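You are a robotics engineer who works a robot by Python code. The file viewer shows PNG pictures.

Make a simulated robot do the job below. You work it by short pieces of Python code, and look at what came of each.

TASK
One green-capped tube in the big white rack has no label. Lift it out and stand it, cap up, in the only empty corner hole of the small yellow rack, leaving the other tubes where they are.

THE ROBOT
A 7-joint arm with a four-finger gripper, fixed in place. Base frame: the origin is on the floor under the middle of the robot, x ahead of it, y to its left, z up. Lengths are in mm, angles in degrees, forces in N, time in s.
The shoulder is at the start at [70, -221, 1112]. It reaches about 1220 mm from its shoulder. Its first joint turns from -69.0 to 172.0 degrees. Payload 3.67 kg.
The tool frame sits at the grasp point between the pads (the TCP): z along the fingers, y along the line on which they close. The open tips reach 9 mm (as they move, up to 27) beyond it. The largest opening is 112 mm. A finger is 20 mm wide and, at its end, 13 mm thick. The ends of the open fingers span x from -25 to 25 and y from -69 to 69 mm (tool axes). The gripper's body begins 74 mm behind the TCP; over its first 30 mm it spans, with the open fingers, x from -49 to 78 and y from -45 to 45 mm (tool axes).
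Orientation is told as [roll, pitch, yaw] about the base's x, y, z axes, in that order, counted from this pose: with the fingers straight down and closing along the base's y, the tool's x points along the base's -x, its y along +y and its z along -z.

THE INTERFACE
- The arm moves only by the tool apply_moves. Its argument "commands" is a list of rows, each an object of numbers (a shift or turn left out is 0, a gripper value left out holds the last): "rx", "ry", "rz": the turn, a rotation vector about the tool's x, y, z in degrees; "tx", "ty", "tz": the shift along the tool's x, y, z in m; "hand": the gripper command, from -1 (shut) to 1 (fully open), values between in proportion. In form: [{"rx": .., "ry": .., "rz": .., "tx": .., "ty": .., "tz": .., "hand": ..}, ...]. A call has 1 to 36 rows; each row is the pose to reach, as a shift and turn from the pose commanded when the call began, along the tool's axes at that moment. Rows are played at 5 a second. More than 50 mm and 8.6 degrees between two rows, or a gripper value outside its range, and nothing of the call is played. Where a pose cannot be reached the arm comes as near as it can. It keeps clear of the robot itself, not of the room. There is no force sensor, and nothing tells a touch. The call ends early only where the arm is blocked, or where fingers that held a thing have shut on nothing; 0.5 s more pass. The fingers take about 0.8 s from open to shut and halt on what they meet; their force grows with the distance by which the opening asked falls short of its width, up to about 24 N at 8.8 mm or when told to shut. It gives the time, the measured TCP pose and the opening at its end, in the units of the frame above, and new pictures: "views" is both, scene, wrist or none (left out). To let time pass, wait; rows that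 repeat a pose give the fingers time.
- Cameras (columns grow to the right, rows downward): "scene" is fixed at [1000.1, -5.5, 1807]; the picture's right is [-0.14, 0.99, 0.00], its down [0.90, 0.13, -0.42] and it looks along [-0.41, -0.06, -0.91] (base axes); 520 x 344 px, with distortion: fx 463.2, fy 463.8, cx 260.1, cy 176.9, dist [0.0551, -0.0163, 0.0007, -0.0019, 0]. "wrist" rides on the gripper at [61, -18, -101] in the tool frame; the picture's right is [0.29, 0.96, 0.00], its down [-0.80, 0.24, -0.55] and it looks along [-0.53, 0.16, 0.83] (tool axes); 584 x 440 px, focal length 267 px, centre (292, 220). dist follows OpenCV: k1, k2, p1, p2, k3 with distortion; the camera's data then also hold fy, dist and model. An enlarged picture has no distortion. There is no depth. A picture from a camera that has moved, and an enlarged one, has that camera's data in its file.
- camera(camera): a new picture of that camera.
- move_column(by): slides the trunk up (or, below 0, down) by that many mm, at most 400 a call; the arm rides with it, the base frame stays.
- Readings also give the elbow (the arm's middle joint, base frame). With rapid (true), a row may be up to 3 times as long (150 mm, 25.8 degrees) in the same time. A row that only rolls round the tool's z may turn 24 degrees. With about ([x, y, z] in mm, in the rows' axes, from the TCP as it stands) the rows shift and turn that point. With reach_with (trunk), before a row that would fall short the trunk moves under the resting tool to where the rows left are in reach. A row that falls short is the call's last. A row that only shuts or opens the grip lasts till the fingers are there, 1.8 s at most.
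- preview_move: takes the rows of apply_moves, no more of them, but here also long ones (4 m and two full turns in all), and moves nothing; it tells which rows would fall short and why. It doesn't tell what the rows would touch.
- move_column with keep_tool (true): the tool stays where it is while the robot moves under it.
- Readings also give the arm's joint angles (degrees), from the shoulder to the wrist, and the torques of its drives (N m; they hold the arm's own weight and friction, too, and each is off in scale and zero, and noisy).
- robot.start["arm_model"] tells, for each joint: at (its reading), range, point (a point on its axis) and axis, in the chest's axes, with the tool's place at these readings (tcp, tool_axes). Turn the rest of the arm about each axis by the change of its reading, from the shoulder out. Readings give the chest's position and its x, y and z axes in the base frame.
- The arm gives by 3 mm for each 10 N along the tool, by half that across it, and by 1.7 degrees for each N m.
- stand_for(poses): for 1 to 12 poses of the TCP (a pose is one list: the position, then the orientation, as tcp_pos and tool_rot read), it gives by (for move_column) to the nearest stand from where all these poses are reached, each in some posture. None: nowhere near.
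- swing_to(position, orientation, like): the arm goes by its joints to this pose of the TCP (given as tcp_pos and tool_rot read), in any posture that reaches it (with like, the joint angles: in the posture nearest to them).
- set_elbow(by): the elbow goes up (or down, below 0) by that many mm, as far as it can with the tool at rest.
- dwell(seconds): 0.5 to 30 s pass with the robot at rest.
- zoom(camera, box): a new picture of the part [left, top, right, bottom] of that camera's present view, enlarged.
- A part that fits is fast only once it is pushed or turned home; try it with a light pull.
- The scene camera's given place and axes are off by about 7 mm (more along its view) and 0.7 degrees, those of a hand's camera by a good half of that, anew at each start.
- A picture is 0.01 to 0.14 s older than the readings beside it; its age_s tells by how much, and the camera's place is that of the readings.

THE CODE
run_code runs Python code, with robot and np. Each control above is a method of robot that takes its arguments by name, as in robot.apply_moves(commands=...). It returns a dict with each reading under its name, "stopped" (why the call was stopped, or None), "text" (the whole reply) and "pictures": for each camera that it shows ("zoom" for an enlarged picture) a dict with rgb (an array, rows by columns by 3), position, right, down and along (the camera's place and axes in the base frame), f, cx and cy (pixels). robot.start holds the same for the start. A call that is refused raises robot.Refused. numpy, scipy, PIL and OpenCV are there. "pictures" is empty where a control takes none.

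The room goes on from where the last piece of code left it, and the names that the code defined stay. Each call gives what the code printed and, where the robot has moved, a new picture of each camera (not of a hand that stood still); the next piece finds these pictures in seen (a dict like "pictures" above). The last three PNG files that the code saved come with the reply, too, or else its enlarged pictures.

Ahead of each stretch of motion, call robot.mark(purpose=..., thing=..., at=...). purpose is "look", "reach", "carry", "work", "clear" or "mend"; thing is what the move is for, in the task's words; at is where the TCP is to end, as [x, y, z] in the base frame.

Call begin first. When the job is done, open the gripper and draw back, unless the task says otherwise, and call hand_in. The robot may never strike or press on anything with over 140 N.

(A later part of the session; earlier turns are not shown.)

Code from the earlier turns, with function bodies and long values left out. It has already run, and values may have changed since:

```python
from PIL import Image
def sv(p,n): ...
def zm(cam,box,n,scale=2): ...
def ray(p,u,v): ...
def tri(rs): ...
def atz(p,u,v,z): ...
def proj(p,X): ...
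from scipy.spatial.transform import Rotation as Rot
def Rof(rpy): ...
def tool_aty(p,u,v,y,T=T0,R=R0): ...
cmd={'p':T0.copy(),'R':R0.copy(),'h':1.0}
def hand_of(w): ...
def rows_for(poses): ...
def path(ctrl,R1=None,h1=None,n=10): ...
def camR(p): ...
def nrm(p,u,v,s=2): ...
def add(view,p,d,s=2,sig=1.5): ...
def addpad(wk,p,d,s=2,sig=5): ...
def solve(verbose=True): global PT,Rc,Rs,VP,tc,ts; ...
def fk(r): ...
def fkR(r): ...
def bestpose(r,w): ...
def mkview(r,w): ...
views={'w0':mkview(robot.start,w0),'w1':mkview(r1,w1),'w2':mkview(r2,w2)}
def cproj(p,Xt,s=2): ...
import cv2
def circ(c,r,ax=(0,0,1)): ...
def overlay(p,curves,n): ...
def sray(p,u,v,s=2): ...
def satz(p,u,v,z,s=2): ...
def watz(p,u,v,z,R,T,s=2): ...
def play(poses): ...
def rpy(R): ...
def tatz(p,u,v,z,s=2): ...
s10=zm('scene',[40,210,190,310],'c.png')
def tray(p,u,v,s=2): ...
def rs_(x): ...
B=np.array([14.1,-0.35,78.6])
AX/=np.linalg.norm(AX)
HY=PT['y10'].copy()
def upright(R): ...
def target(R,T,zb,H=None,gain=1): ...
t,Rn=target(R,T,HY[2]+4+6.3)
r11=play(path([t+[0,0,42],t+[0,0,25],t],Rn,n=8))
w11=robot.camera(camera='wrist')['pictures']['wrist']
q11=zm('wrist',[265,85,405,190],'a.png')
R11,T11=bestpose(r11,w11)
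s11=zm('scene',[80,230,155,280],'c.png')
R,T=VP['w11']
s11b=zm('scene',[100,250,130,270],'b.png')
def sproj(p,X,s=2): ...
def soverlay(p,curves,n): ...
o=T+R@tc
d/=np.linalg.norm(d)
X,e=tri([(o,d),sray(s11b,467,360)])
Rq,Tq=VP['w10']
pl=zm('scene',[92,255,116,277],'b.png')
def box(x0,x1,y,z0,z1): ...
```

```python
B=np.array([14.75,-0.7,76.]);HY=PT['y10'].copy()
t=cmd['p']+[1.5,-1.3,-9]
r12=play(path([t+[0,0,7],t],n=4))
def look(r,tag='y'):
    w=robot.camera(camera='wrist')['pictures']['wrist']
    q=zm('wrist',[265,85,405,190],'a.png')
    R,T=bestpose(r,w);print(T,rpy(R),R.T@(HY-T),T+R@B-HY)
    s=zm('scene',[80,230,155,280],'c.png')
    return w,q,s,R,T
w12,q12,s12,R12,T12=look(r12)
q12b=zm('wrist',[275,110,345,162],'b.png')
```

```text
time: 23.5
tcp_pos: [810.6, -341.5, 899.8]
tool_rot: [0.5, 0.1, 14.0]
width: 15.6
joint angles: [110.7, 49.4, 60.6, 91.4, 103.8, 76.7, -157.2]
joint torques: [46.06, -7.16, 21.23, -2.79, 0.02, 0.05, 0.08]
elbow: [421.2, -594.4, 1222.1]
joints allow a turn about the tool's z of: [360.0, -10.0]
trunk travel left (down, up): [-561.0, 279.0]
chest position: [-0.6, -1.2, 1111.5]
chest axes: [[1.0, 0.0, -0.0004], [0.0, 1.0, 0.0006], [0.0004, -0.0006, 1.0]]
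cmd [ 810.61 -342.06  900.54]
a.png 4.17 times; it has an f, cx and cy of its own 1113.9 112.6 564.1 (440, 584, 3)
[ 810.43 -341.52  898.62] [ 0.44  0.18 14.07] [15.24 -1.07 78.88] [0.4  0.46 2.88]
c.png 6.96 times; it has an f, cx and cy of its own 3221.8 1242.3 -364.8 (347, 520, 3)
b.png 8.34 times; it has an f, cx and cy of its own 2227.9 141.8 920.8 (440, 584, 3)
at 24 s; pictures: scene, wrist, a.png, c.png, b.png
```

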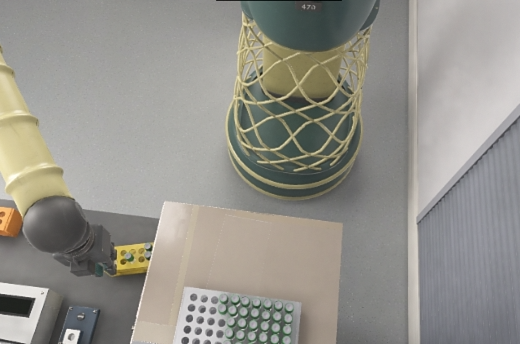

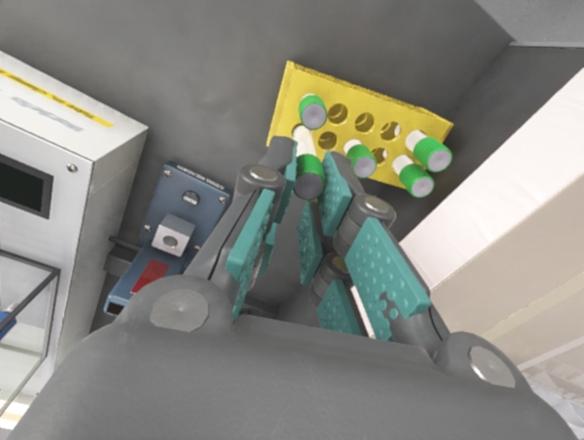

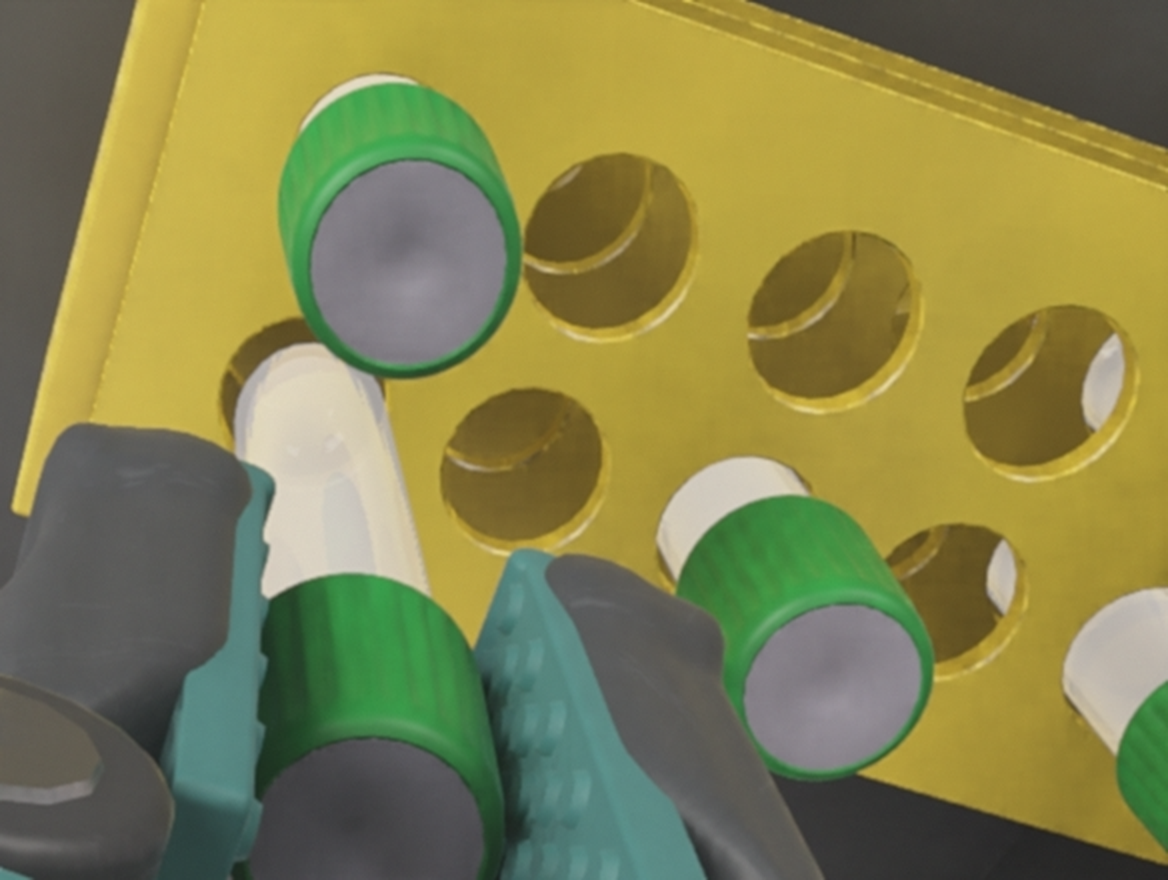

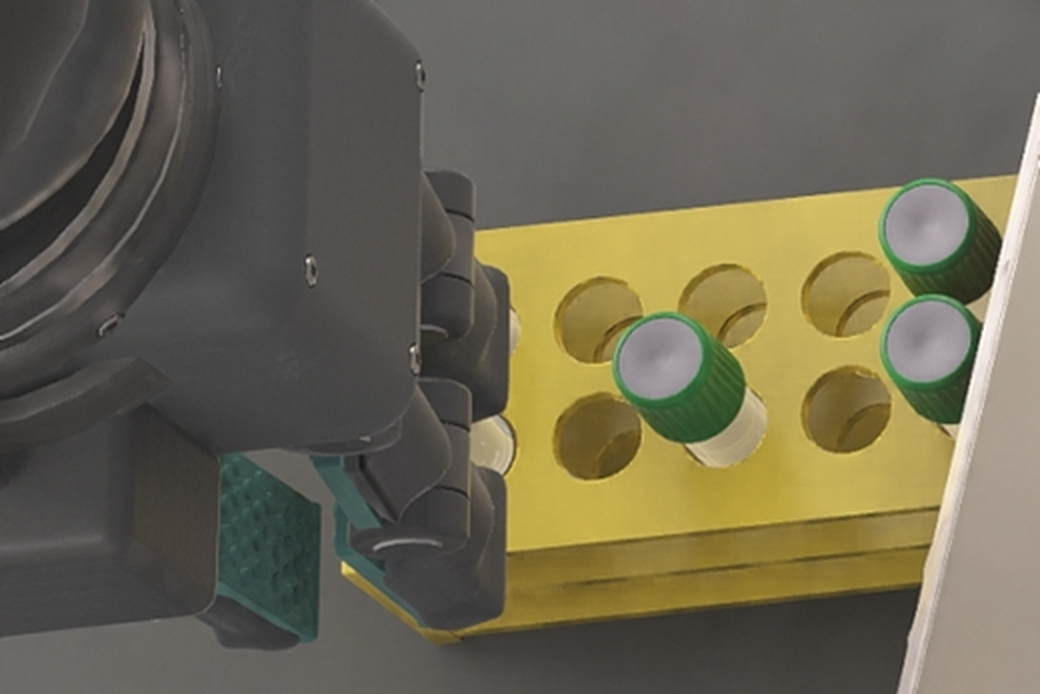

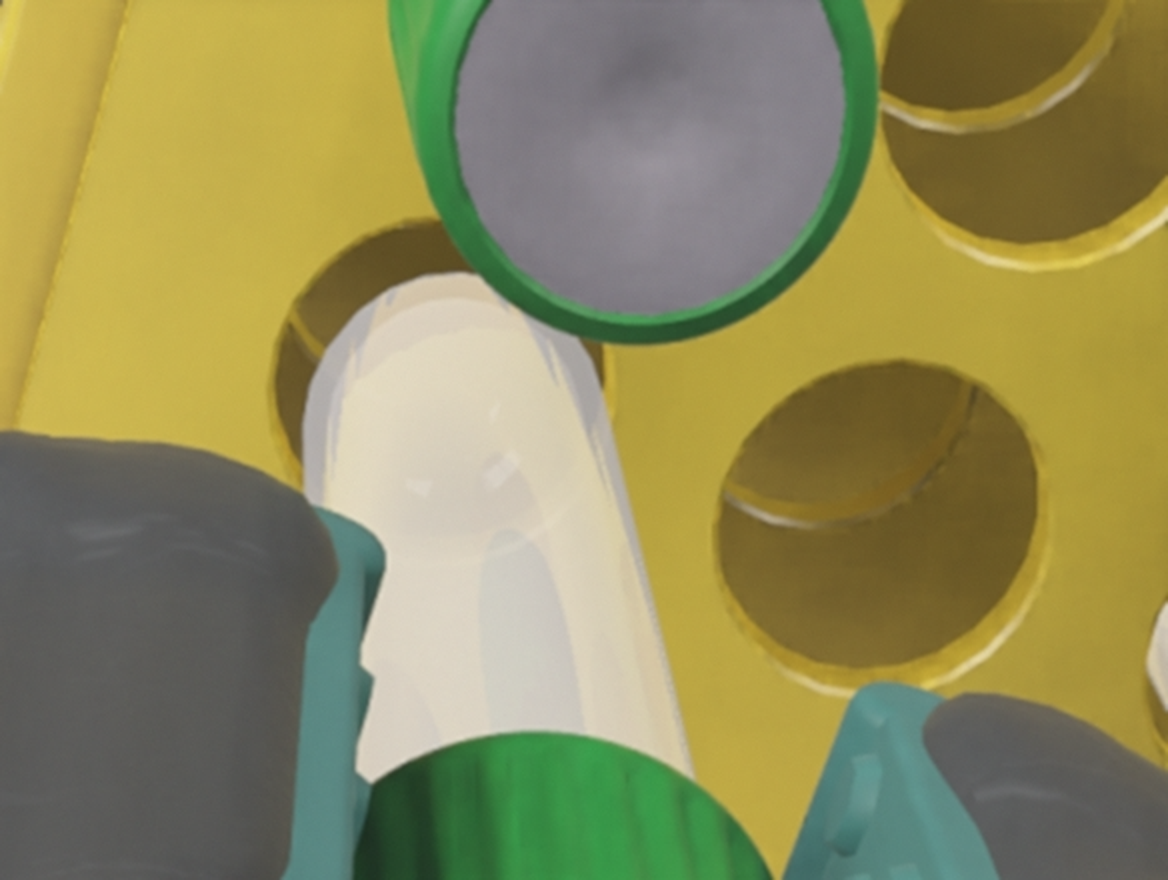

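```python
ht=tatz(q12b,442,388,78.9);print(ht,ht-B,R12@(ht-B))
print(tatz(q12,409,262,78.9-35),tatz(q12,834,688,78.9-35))
print(R12@(B-np.array([14.5,.2,2.8])))
```

```text
[15.72 -1.49 78.9 ] [ 0.97 -0.79  2.9 ] [-0.76 -0.98 -2.9 ]
[35.08 -1.7  43.9 ] [16.74 36.33 43.9 ]
[ -0.38  -0.45 -73.2 ]
at 24 s; pictures: none, as the robot has not moved
```

```python
c0=cmd['p'].copy();dxy=np.array([-.65,-.85,0])
P=[(c0+dxy*f-[0,0,z],cmd['R'],-1) for f,z in [(.7,.4),(1,1.5),(1,3.5),(1,6.5),(1,10),(1,13.5),(1,16.5),(1,18)]]
r13=play(P)
w13,q13,s13,R13,T13=look(r13)
q13b=zm('wrist',[275,110,345,162],'b.png')
```

```text
time: 25.4
tcp_pos: [809.0, -343.7, 881.2]
tool_rot: [0.5, 0.0, 14.0]
width: 15.6
joint angles: [109.7, 49.6, 60.1, 91.7, 103.1, 75.3, -157.1]
joint torques: [44.74, -6.02, 22.51, -1.62, 0.29, -0.16, 0.34]
elbow: [414.2, -596.3, 1216.7]
joints allow a turn about the tool's z of: [360.0, -10.0]
trunk travel left (down, up): [-561.0, 279.0]
chest position: [-0.8, -1.4, 1111.5]
chest axes: [[1.0, 0.0, -0.0002], [0.0, 1.0, 0.0007], [0.0002, -0.0007, 1.0]]
cmd [ 809.96 -342.91  882.54]
a.png 4.17 times; it has an f, cx and cy of its own 1113.9 112.6 564.1 (440, 584, 3)
[ 808.46 -343.05  880.87] [ 0.48  0.11 14.08] [13.08  0.03 61.11] [ -1.5  -1.  -14.9]
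c.png 6.96 times; it has an f, cx and cy of its own 3221.8 1242.3 -364.8 (347, 520, 3)
b.png 8.34 times; it has an f, cx and cy of its own 2227.9 141.8 920.8 (440, 584, 3)
at 26 s; pictures: scene, wrist, a.png, c.png, b.png
```

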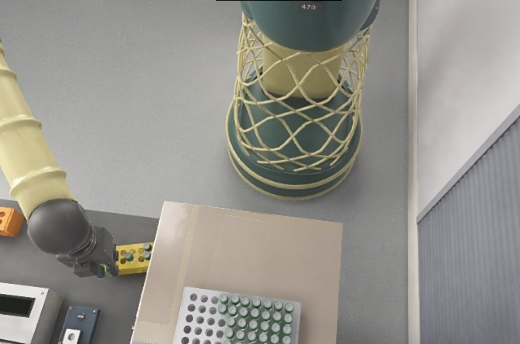

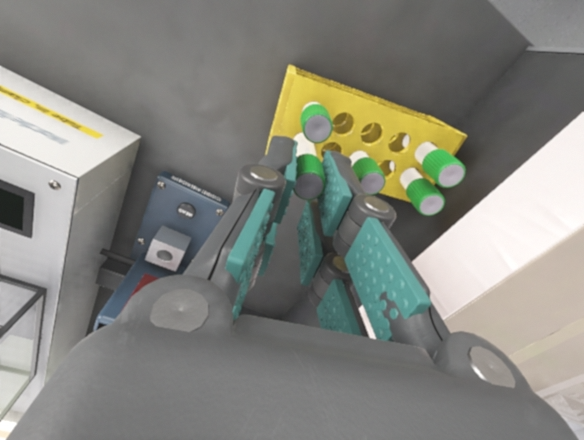

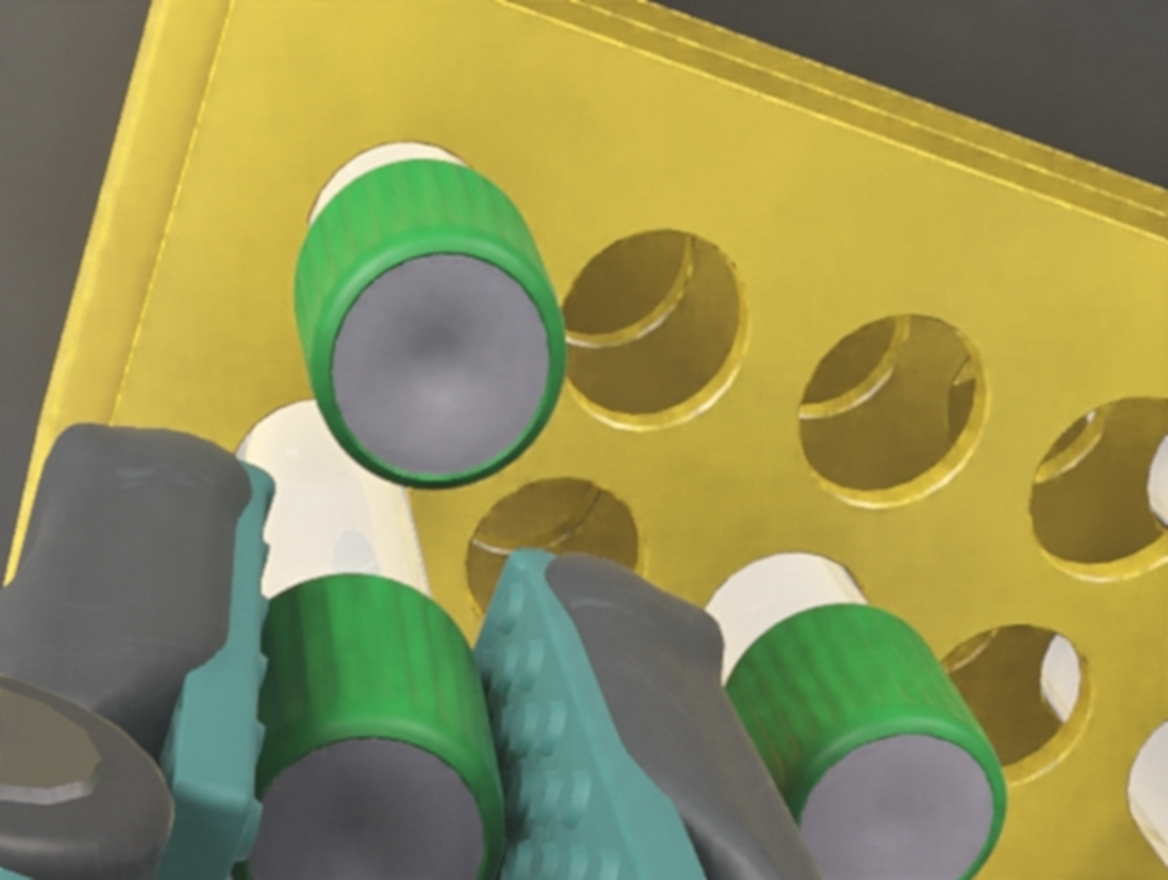

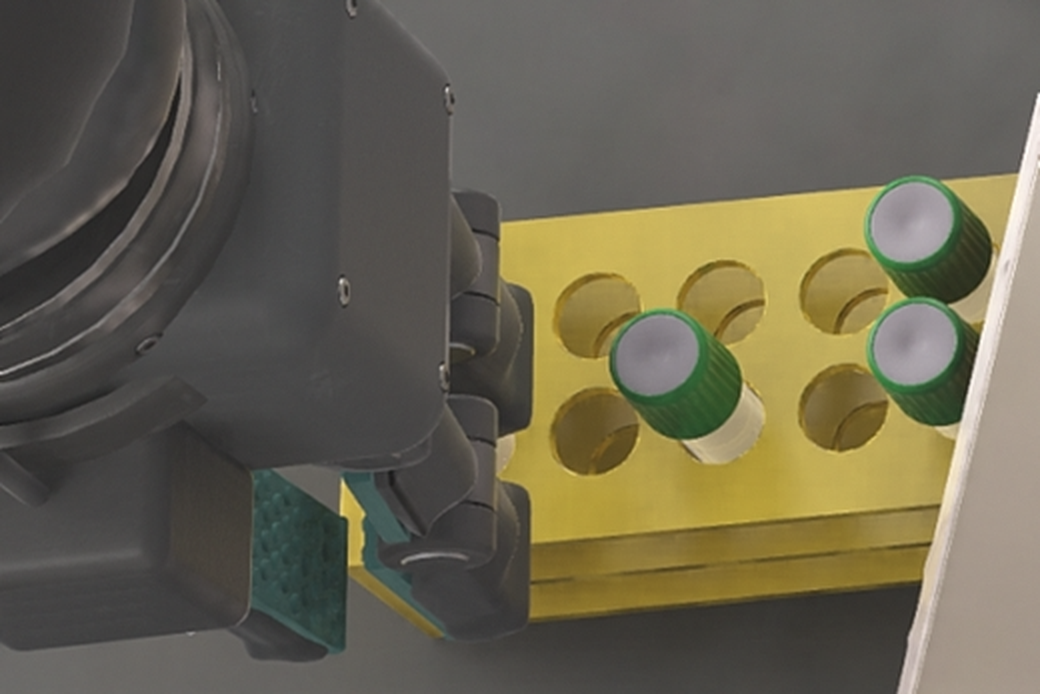

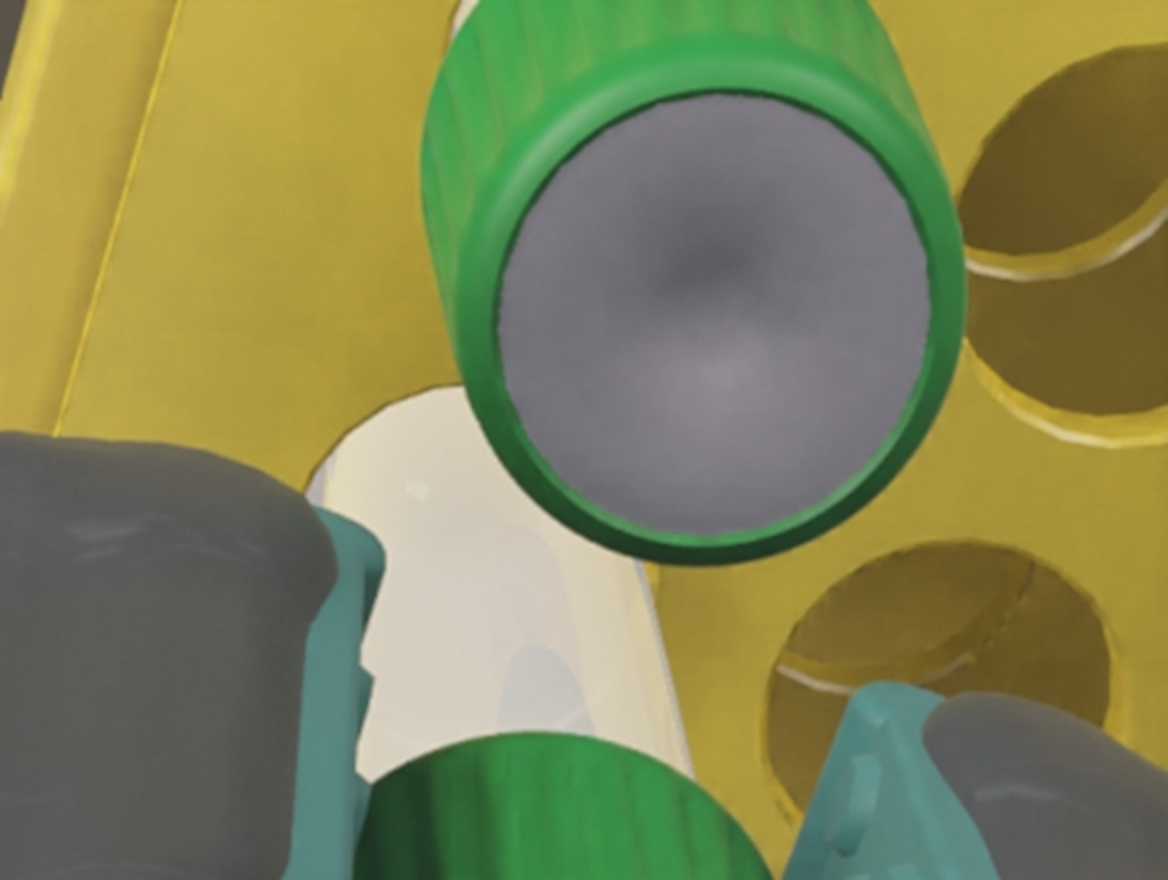

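```python
print(tatz(q13,440,364,26.1),tatz(q13b,468,567,61.1))
c0=cmd['p'].copy();dxy=np.array([.55,.15,0])
P=[(c0+dxy*f-[0,0,z],cmd['R'],-1) for f,z in [(.7,.6),(1,2.2),(1,4.7),(1,7.8),(1,11.2),(1,14.7),(1,17.8),(1,20.2),(1,21.8),(1,22.4)]]
r14=play(P)
w14,q14,s14,R14,T14=look(r14)
q14b=zm('wrist',[225,105,385,225],'b.png')
```

```text
[33.81 -0.59 26.1 ] [14.4  -0.51 61.1 ]
time: 27.9
tcp_pos: [810.2, -342.7, 857.4]
tool_rot: [0.5, 0.0, 14.0]
width: 15.6
joint angles: [108.3, 49.3, 59.6, 91.4, 102.4, 73.6, -157.0]
joint torques: [45.54, -7.0, 21.69, -2.81, 0.19, 0.11, 0.16]
elbow: [419.2, -594.4, 1211.4]
joints allow a turn about the tool's z of: [360.0, -10.0]
trunk travel left (down, up): [-561.0, 279.0]
chest position: [-0.7, -1.4, 1111.5]
chest axes: [[1.0, 0.0, -0.0002], [0.0, 1.0, 0.0007], [0.0002, -0.0007, 1.0]]
cmd [ 810.51 -342.76  860.14]
a.png 4.17 times; it has an f, cx and cy of its own 1113.9 112.6 564.1 (440, 584, 3)
[ 809.74 -343.02  858.52] [ 0.47  0.08 14.07] [14.39  0.5  38.75] [ -0.18  -0.96 -37.25]
c.png 6.96 times; it has an f, cx and cy of its own 3221.8 1242.3 -364.8 (347, 520, 3)
b.png 3.65 times; it has an f, cx and cy of its own 974.7 244.6 420.8 (440, 584, 3)
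at 28 s; pictures: scene, wrist, a.png, c.png, b.png
```

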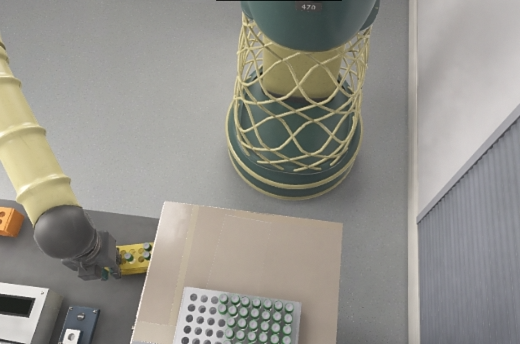

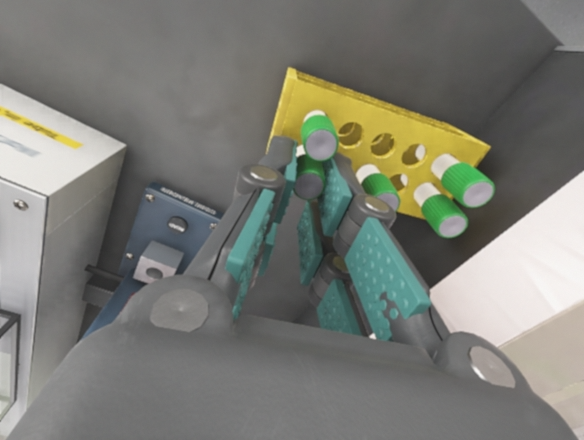

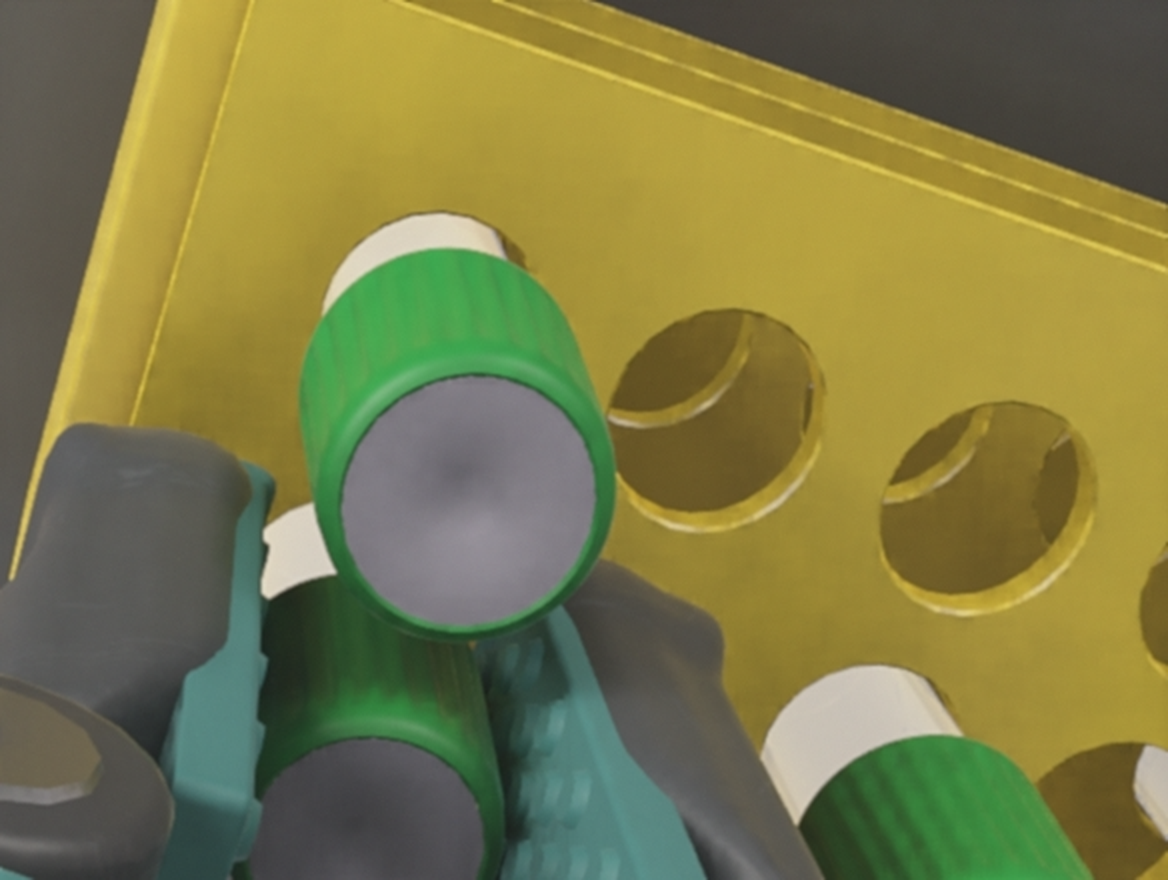

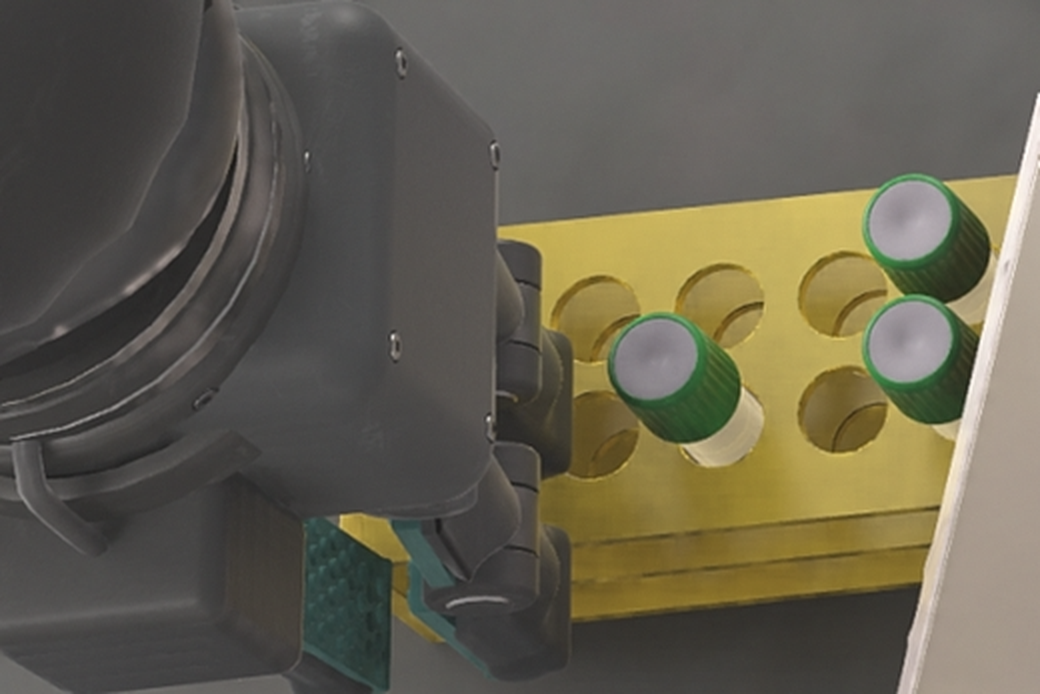

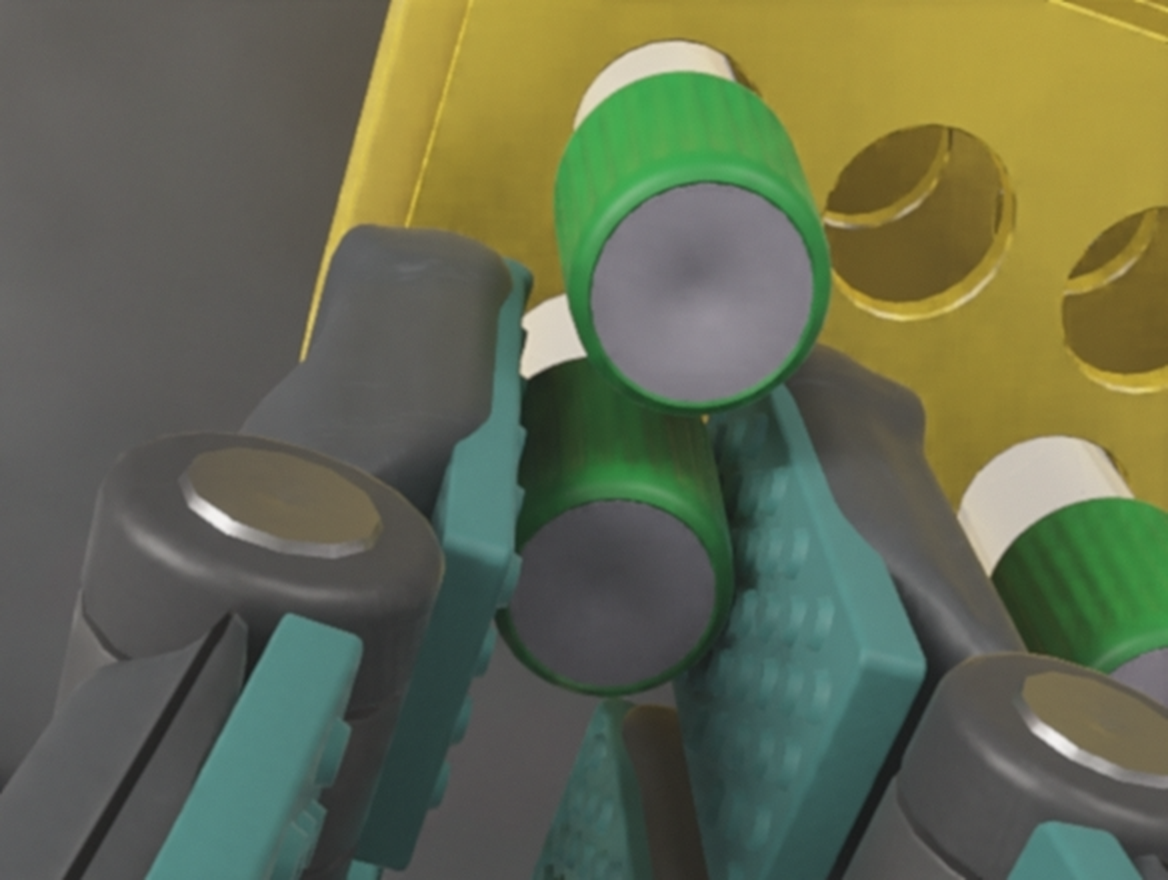

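```python
c0=cmd['p'].copy()
end=c0+[-10,-25,150]
robot.mark(purpose='clear',thing='unlabelled green-capped tube',at=[float(v) for v in end.round(1)])
h=hand_of(23)
P=[(c0,cmd['R'],h)]+[(c0+np.array([dx,dy,z]),cmd['R'],hh) for dx,dy,z,hh in [(0,0,2,h),(0,0,8,h),(0,0,17,h),(0,0,29,h),(0,0,45,h),(-1,-2,66,h),(-3,-7,90,hand_of(40)),(-6,-14,114,hand_of(64)),(-8,-20,133,hand_of(88)),(-9.5,-24,145,1),(-10,-25,150,1)]]
r15=play(P)
w15=robot.camera(camera='wrist')['pictures']['wrist']
q15=zm('wrist',[270,65,440,190],'a.png')
s15=zm('scene',[98,235,158,280],'b.png')
s15b=zm('scene',[170,270,310,344],'c.png')
```

```text
time: 30.9
tcp_pos: [799.6, -367.7, 1011.2]
tool_rot: [0.8, -0.4, 14.0]
width: 112.1
joint angles: [118.5, 51.9, 62.2, 91.1, 107.6, 84.7, -159.9]
joint torques: [41.37, -11.93, 21.59, -4.04, 0.35, 0.16, 0.15]
elbow: [381.6, -608.6, 1262.6]
joints allow a turn about the tool's z of: [360.0, -10.0]
trunk travel left (down, up): [-561.0, 279.0]
chest position: [-0.7, -1.3, 1111.5]
chest axes: [[1.0, 0.0, -0.0003], [0.0, 1.0, 0.0006], [0.0003, -0.0006, 1.0]]
cmd [ 800.51 -367.76 1010.14]
a.png 3.44 times; it has an f, cx and cy of its own 917.4 75.6 537.8 (440, 584, 3)
b.png 7.74 times; it has an f, cx and cy of its own 3583.7 1273.2 -444.7 (347, 520, 3)
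c.png 3.73 times; it has an f, cx and cy of its own 1728.2 334.0 -307.6 (347, 520, 3)
at 31 s; pictures: scene, wrist, a.png, b.png, c.png
```

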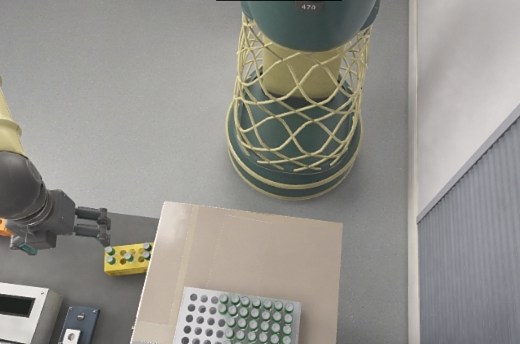

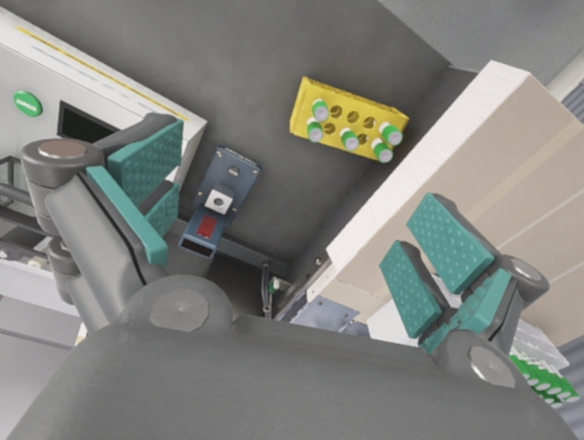

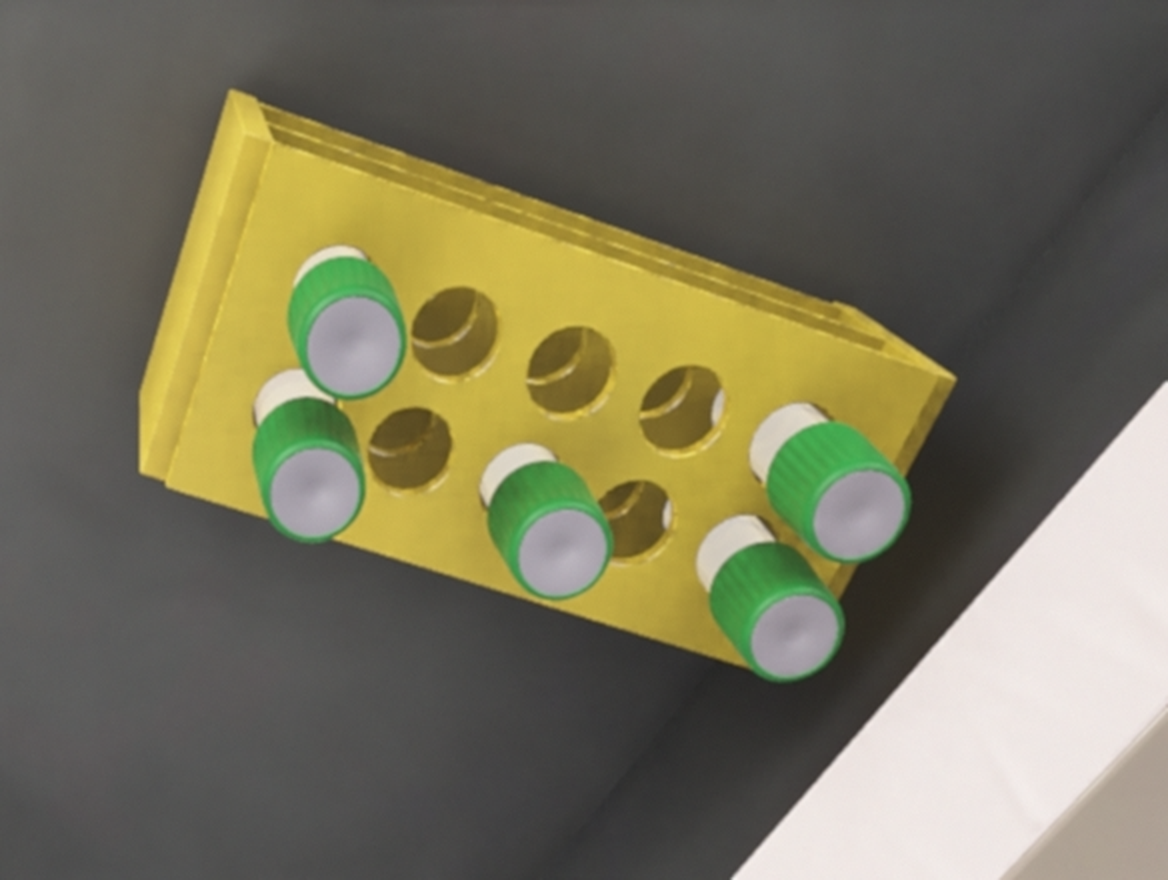

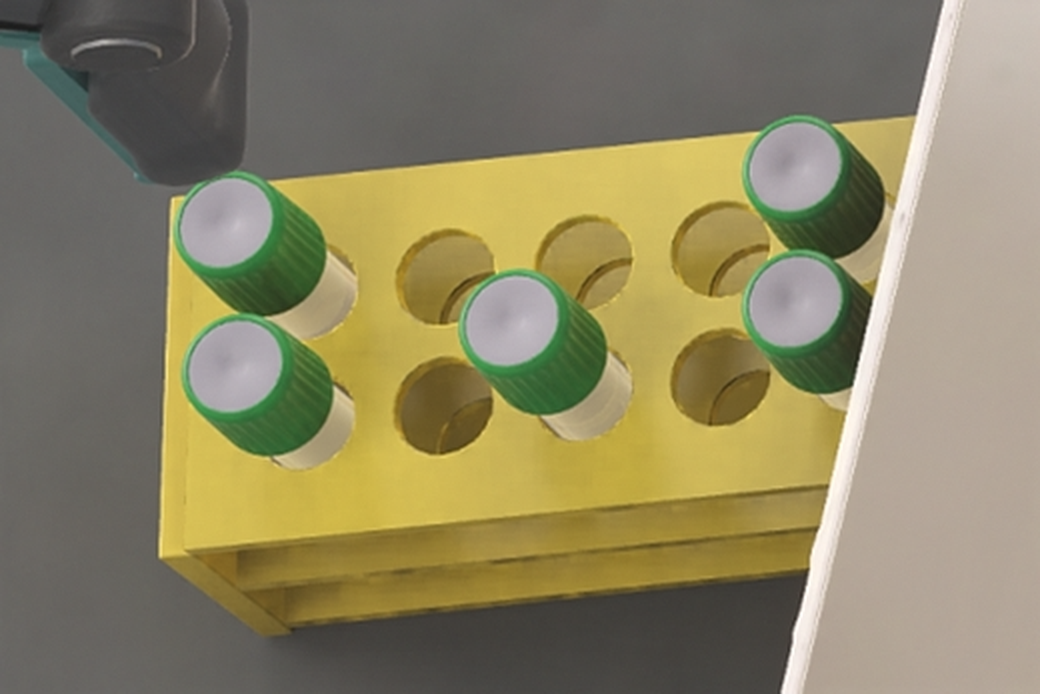

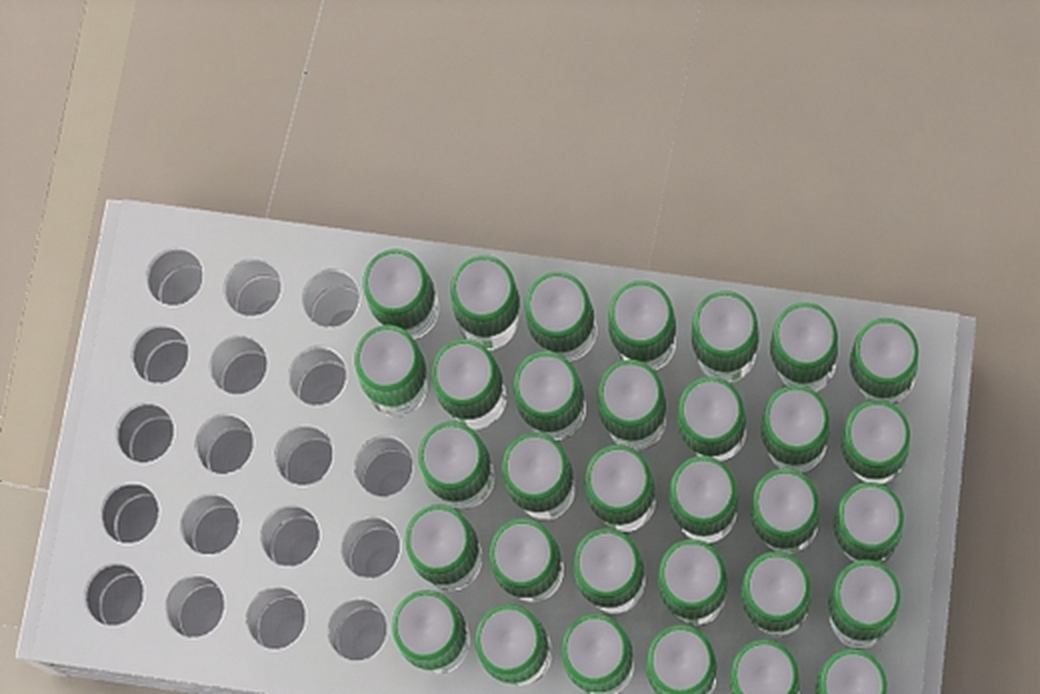

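```python
R,T=bestpose(r15,w15)
def wray(p,u,v):
    d=R@Rc@np.r_[nrm(p,u,v),1];return T+R@tc,d/np.linalg.norm(d)
for n,a,b in [('placed',(314,492),(234,366)),('neighbour',(353,345),(226,222)),('middle',(563,552),(511,321))]:
    print(n,tri([wray(q15,*a),sray(s15,*b)])[0])
```

```text
placed [ 796.77 -345.28  854.86]
neighbour [ 777.67 -351.66  854.92]
middle [ 785.76 -309.96  854.94]
at 31 s; pictures: none, as the robot has not moved
```

Request:
hand_in()

```text
Handed in.
```

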